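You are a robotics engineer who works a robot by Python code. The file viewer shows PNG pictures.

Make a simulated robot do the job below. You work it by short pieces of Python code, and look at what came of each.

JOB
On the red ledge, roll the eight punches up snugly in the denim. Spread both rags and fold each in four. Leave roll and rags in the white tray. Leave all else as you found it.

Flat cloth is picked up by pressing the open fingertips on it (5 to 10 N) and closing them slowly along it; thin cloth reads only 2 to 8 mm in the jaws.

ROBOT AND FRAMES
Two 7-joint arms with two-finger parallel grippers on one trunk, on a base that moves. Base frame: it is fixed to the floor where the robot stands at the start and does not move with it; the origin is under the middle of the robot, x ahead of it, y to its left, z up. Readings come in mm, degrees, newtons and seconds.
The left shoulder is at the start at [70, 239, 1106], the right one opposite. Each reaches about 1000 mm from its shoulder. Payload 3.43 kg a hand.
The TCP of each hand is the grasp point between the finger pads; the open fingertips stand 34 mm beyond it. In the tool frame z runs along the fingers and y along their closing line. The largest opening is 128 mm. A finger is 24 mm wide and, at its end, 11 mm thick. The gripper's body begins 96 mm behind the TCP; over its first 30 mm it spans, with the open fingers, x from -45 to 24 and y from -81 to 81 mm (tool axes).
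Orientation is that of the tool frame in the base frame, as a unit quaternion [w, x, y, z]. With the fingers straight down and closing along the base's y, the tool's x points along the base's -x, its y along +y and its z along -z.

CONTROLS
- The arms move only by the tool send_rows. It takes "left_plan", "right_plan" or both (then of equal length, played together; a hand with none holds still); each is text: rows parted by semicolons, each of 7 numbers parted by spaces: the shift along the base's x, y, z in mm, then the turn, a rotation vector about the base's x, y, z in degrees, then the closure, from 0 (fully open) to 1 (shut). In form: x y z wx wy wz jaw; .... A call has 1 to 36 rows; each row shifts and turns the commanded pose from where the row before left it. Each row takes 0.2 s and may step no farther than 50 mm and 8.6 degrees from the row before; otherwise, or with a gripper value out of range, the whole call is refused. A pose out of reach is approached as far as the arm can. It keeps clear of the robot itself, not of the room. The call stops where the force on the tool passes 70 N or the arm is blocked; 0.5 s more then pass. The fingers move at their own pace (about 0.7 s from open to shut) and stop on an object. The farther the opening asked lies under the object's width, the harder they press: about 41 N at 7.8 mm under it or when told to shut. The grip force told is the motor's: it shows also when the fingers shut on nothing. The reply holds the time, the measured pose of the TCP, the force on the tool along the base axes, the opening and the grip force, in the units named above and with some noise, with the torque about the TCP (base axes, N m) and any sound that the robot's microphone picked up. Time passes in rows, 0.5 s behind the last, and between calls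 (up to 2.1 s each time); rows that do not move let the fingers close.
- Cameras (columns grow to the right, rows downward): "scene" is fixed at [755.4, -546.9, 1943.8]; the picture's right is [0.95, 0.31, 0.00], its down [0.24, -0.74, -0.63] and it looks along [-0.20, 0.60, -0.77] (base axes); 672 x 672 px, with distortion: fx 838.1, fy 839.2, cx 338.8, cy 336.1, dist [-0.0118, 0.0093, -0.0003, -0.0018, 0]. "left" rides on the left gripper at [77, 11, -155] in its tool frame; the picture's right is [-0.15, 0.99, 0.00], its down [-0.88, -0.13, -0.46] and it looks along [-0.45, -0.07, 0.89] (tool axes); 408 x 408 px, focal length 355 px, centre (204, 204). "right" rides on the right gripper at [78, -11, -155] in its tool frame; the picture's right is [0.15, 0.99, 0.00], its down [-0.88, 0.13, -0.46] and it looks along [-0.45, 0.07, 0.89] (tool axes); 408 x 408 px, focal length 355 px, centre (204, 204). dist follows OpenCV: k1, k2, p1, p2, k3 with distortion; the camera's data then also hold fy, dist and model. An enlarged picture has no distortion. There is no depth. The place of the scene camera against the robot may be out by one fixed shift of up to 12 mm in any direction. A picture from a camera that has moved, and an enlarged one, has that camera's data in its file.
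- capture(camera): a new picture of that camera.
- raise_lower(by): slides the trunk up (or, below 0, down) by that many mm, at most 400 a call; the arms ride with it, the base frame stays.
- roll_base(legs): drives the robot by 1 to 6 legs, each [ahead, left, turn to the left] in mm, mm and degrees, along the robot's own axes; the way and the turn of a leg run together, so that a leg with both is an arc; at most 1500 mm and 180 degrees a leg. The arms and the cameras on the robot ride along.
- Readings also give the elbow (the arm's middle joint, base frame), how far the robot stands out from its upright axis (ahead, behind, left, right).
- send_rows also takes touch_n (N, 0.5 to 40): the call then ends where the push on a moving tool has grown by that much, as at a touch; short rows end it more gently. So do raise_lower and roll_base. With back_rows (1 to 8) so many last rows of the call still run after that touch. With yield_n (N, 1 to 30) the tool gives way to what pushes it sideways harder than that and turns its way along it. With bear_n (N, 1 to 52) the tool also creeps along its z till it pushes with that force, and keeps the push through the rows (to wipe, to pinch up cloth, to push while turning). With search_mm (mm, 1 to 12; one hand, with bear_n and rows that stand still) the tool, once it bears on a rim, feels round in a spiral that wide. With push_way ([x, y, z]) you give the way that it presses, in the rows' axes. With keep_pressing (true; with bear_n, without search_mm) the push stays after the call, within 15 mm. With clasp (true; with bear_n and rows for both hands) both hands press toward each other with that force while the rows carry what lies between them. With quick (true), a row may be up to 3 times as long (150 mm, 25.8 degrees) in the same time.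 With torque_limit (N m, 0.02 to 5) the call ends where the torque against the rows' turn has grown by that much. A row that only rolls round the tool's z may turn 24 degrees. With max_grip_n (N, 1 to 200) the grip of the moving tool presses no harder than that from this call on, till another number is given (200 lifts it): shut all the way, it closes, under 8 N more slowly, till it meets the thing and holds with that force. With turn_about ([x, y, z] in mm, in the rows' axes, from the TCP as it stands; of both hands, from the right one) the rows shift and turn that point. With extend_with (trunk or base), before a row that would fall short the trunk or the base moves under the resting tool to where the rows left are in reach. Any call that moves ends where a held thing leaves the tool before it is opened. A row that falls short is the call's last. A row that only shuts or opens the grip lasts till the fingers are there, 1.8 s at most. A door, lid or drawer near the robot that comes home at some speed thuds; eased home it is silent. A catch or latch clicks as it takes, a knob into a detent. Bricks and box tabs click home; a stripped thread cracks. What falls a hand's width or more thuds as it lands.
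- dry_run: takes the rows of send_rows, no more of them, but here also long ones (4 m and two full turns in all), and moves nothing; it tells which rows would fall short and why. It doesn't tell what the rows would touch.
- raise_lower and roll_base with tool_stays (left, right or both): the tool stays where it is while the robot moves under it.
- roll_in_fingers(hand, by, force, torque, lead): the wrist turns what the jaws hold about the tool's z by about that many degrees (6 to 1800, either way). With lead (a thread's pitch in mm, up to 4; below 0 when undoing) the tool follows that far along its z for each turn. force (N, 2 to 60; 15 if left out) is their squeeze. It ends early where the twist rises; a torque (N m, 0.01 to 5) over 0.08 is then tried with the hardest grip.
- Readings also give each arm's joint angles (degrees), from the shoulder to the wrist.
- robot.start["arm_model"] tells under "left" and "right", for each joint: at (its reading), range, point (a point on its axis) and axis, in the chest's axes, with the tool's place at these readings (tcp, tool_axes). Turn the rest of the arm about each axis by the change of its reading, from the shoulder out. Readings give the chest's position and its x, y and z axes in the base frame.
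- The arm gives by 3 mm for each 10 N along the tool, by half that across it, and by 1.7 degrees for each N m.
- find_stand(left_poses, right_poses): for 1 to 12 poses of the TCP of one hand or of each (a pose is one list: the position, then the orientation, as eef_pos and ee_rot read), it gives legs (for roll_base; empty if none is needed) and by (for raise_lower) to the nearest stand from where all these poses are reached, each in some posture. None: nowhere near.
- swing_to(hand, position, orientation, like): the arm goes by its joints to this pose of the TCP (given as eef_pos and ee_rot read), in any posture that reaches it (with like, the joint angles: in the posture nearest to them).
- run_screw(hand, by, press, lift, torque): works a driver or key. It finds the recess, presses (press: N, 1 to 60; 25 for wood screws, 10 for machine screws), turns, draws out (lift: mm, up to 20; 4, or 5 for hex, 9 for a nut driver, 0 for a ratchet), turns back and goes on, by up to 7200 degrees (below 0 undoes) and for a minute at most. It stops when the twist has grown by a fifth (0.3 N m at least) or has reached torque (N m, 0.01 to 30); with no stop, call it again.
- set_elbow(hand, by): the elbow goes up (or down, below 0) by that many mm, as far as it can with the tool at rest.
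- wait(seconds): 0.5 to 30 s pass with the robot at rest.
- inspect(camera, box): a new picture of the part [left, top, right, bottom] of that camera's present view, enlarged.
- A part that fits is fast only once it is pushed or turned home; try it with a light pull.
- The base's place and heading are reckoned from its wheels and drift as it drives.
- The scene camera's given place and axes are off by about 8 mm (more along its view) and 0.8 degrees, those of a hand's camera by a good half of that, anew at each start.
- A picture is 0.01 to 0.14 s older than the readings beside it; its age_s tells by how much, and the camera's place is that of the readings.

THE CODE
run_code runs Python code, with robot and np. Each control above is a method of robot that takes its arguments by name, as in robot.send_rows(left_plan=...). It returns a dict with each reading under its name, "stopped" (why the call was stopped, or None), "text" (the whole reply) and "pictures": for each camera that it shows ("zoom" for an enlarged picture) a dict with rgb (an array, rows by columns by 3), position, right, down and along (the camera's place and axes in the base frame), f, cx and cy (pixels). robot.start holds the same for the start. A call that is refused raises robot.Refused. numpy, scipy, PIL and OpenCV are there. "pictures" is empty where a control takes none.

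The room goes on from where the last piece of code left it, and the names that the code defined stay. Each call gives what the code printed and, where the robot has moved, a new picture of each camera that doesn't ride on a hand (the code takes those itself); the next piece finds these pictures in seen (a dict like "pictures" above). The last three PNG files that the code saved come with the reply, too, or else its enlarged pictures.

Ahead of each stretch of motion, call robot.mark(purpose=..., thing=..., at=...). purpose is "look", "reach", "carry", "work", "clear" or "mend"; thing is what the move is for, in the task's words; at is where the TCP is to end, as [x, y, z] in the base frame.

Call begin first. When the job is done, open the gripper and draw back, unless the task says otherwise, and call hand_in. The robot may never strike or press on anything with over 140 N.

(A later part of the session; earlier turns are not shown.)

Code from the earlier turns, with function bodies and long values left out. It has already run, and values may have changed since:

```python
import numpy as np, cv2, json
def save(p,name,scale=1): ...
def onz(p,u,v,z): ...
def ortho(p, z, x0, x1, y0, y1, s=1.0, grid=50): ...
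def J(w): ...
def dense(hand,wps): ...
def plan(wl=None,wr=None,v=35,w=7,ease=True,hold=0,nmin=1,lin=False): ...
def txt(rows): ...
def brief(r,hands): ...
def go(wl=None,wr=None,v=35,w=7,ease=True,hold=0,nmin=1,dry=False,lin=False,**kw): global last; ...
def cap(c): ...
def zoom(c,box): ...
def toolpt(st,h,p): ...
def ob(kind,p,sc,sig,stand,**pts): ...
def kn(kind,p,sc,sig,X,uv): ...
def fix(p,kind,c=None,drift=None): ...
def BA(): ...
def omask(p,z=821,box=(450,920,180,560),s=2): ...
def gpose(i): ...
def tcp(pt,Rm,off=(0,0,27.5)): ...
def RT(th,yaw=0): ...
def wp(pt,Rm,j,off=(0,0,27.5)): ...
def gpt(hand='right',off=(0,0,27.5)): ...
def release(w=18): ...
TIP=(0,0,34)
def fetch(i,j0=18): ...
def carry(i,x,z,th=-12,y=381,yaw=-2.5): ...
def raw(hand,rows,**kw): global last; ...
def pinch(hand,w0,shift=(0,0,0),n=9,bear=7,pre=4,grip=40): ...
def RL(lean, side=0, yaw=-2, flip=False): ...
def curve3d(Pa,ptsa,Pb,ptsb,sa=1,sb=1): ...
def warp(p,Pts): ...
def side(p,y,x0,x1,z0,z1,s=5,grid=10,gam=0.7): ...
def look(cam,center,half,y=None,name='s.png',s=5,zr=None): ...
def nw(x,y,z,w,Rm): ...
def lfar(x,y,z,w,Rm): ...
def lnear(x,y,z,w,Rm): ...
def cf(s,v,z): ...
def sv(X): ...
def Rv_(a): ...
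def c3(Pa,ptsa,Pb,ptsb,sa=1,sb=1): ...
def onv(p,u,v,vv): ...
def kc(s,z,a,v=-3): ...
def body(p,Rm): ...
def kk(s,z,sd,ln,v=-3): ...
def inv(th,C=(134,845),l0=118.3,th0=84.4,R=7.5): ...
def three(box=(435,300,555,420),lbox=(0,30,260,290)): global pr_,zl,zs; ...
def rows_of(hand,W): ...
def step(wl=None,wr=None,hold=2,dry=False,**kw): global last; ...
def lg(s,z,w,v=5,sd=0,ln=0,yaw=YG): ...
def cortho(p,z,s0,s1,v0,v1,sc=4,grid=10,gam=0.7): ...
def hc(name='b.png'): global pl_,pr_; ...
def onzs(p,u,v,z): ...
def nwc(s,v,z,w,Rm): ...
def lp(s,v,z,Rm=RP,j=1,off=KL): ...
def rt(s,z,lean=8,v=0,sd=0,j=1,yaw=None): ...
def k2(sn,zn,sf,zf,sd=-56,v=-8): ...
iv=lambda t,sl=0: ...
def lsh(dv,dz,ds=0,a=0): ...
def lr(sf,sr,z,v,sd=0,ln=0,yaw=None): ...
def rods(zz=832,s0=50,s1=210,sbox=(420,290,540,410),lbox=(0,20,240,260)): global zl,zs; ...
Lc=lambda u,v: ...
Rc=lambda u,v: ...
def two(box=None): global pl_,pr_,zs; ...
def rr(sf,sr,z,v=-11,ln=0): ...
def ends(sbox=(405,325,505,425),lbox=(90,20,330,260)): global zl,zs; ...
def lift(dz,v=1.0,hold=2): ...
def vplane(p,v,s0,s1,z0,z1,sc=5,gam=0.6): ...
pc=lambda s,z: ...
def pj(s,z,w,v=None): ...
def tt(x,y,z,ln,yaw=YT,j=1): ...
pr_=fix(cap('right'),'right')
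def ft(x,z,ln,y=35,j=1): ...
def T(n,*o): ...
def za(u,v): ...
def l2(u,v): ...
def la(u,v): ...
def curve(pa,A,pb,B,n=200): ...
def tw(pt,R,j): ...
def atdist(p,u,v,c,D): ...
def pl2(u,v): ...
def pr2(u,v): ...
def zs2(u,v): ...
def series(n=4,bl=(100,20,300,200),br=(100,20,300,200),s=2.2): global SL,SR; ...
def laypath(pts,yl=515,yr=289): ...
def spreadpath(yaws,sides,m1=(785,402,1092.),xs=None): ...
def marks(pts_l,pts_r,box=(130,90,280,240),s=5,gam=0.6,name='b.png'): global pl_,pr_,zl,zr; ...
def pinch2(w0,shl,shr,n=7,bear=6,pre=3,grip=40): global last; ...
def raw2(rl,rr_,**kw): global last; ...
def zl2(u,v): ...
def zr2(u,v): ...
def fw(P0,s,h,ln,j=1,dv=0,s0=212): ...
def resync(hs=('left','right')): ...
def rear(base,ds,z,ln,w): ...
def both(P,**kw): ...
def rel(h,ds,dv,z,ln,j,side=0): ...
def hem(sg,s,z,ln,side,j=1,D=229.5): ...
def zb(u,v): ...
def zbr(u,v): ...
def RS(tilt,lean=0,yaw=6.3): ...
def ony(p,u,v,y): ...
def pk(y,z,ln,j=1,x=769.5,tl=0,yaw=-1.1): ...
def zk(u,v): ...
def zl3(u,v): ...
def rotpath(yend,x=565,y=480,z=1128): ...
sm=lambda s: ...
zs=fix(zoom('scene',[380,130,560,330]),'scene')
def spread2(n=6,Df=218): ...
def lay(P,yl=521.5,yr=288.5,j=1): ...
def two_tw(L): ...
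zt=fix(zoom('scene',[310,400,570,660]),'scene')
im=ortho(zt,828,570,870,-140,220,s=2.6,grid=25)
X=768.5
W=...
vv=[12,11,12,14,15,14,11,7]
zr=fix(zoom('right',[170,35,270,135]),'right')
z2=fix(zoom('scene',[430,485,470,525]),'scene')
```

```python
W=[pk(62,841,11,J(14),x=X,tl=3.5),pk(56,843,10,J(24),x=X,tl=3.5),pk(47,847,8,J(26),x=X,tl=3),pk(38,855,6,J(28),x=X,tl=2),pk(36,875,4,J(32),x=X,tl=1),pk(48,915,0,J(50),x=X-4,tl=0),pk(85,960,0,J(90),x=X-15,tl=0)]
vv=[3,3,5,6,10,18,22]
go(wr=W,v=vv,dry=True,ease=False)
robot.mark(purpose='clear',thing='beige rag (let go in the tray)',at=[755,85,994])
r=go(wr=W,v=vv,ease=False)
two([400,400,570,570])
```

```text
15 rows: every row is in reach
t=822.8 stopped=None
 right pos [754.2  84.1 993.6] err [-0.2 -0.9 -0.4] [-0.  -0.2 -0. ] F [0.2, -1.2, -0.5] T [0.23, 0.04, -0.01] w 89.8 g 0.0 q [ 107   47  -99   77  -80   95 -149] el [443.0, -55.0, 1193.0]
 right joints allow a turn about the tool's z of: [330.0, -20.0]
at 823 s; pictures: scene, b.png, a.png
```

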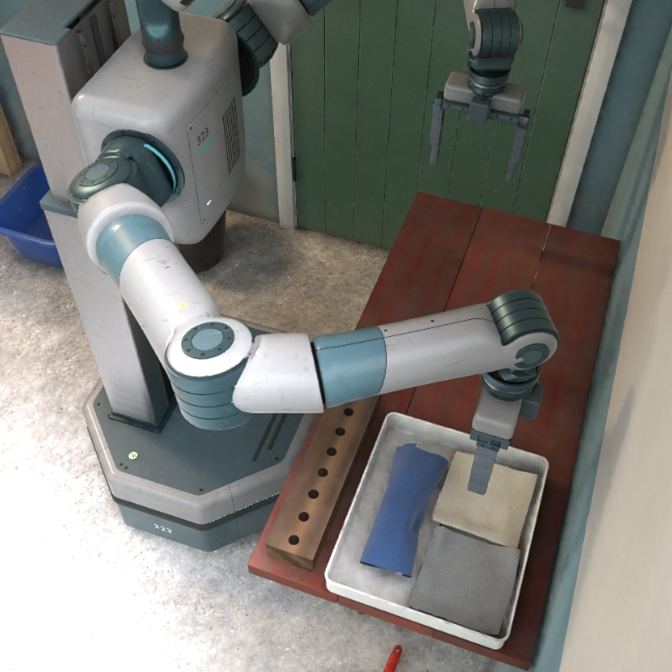

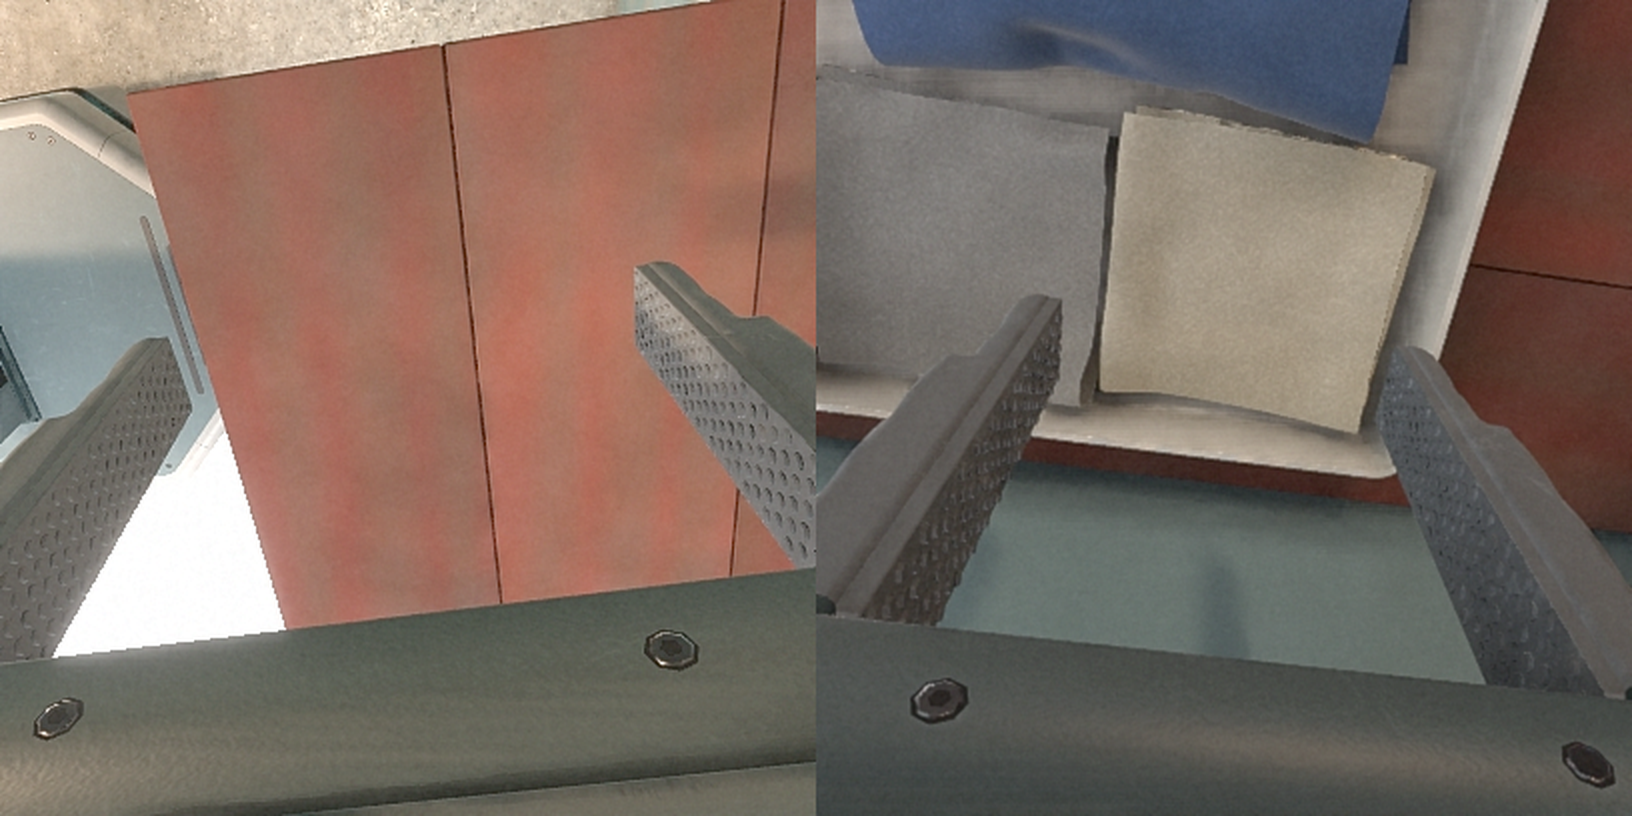

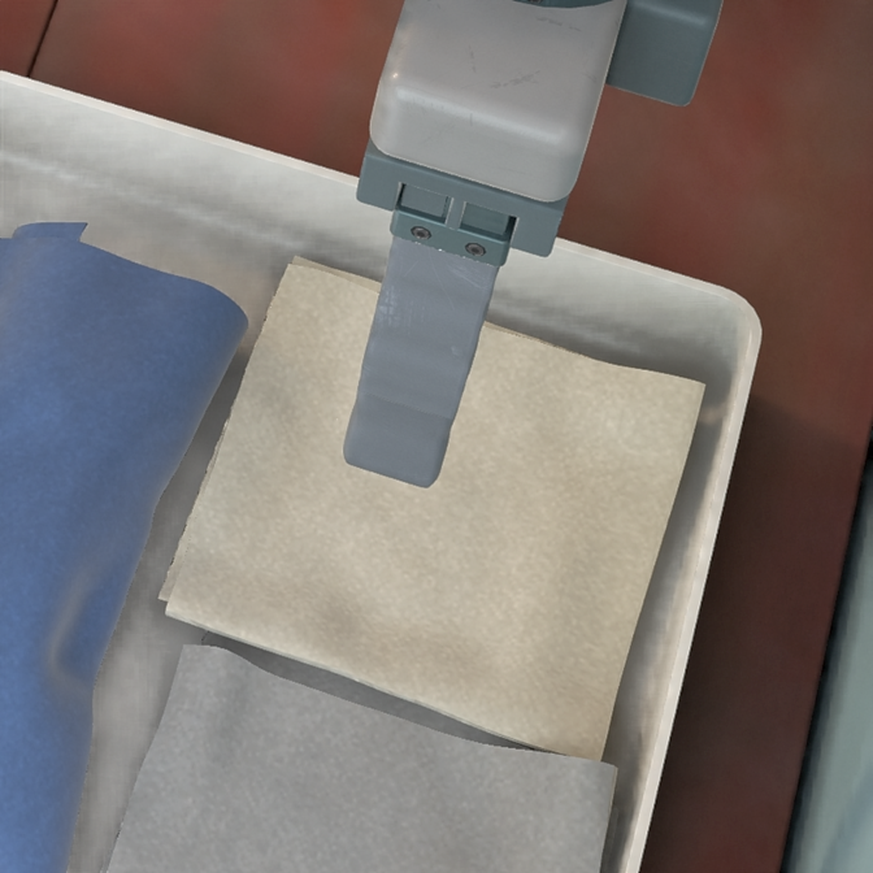

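```python
robot.mark(purpose='clear',thing='white tray (hands clear)',at=[600,290,1020])
W=[tw([700,170,982],RS(0,0,yaw=-12),J(115)),tw([600,290,986],RS(0,0,yaw=-35),0)]
go(wr=W,v=28,dry=True)
r=go(wr=W,v=28,hold=1)
two([310,400,570,660])
```

```text
11 rows: every row is in reach
t=825.4 stopped=None
 right pos [ 599.5  289.7 1020.2] err [-0.5 -0.3  0.2] [-0.4 -0.5  0.3] F [0.1, -1.1, -0.4] T [0.22, 0.02, -0.01] w 127.8 g 0.1 q [115  41 -99 113 -70  90 -74] el [455.0, -18.0, 1248.0]
 right joints allow a turn about the tool's z of: [270.0, -100.0]
at 825 s; pictures: scene, b.png, a.png
```

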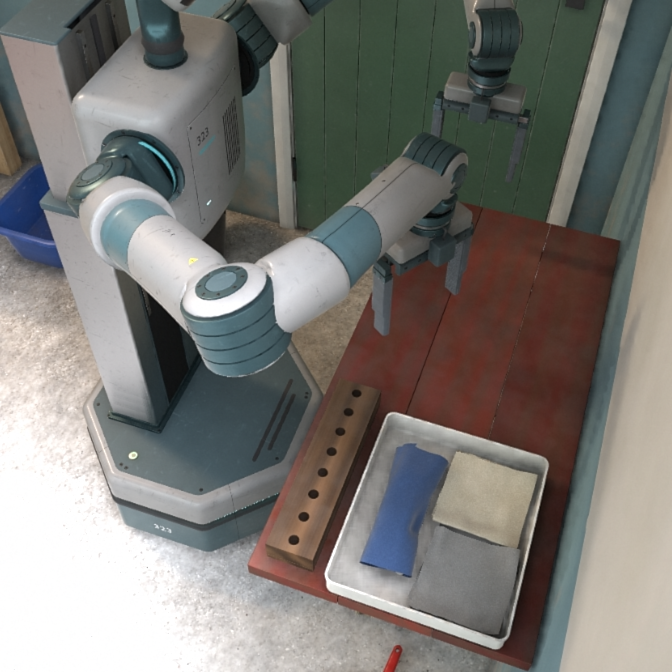

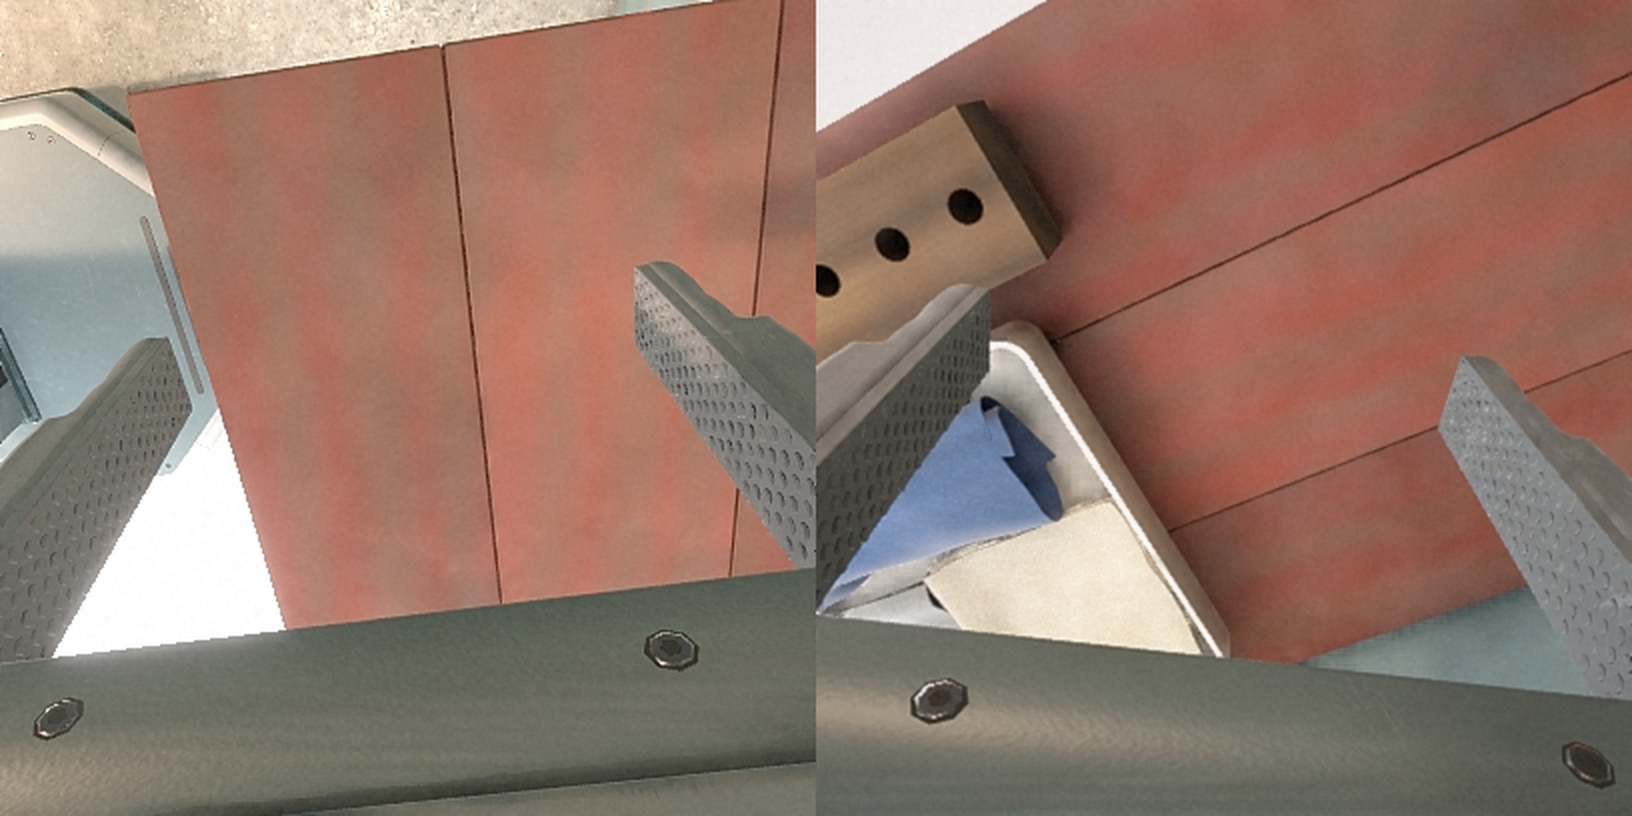

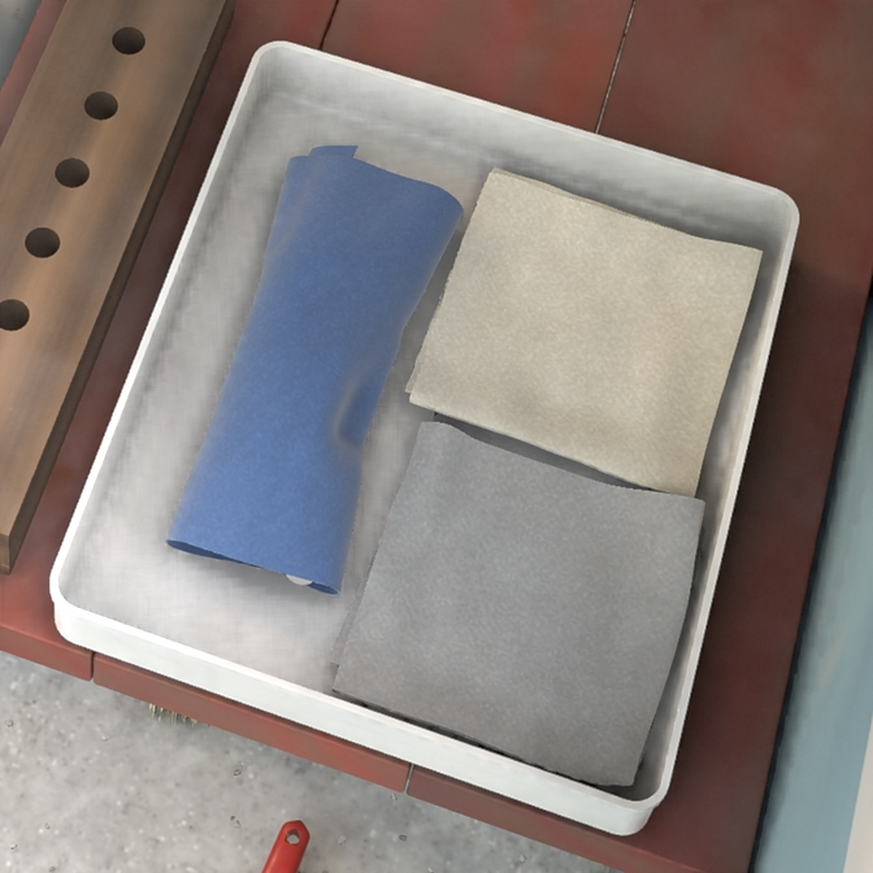

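```python
s0=robot.start['pictures']['scene']; s1=cap('scene')
save(np.hstack([s0['rgb'],s1['rgb']]),'c.png',1.25)
z1=fix(zoom('scene',[355,535,425,605]),'scene'); save((255*(z1['rgb']/255.)**0.7).astype(np.uint8),'a.png',1.2)
zr=fix(zoom('right',[50,180,150,280]),'right'); save((255*(zr['rgb']/255.)**0.6).astype(np.uint8),'b.png',2)
```

```text
at 825 s; pictures: c.png, a.png, b.png
```

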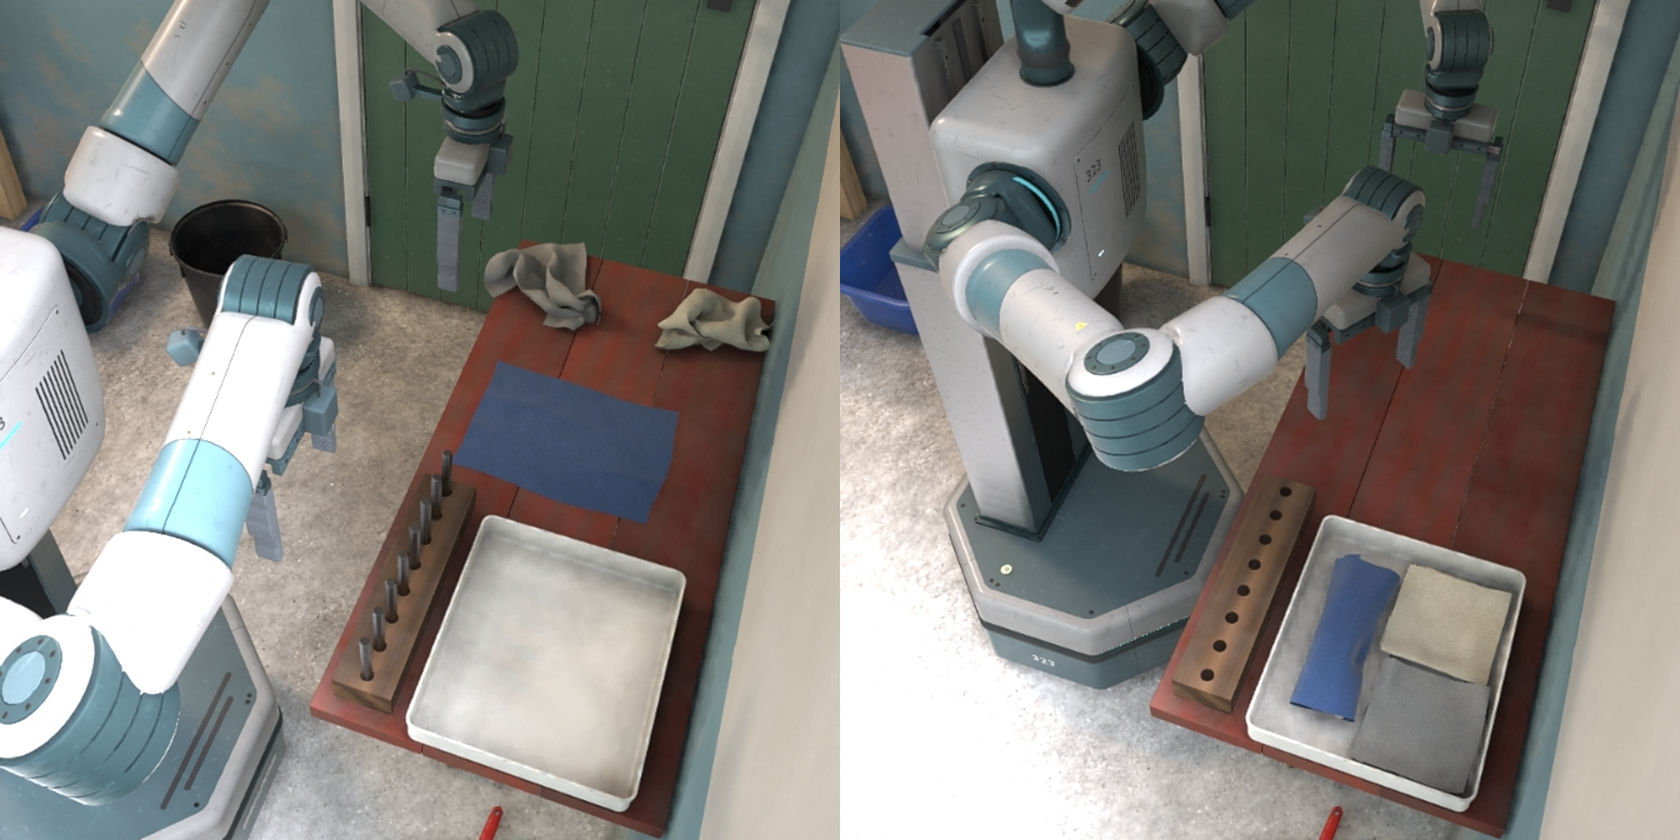

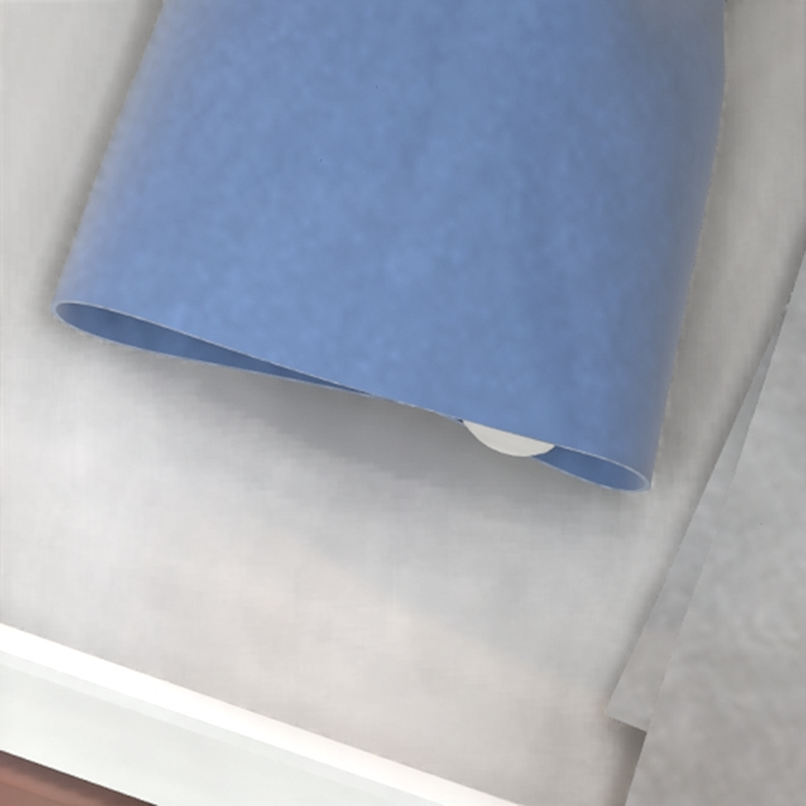

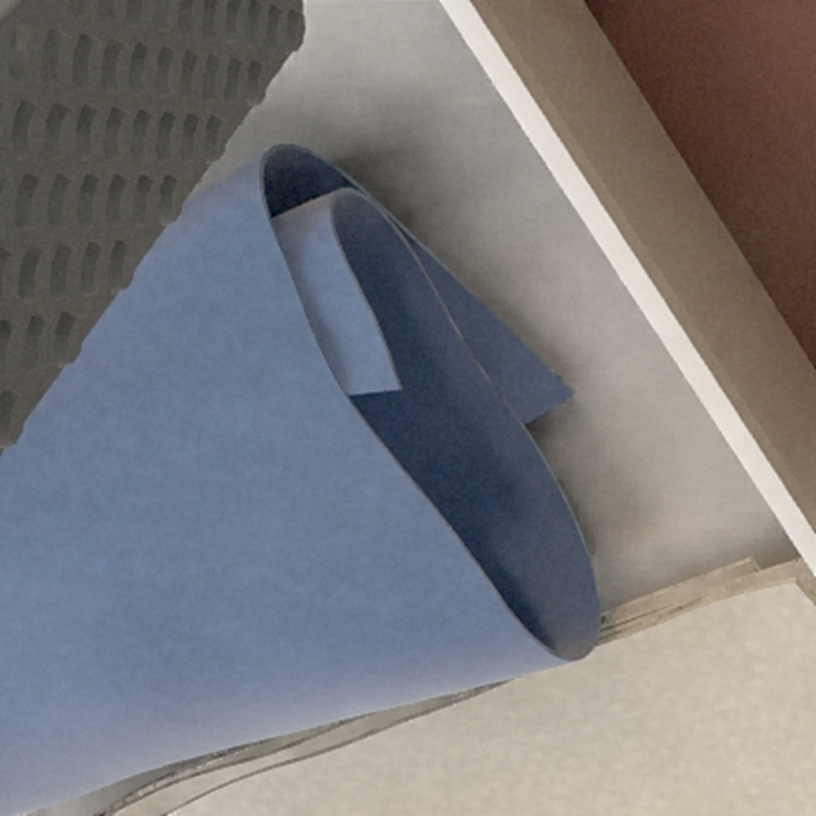

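Request:
hand_in()

```text
Handed in.
```

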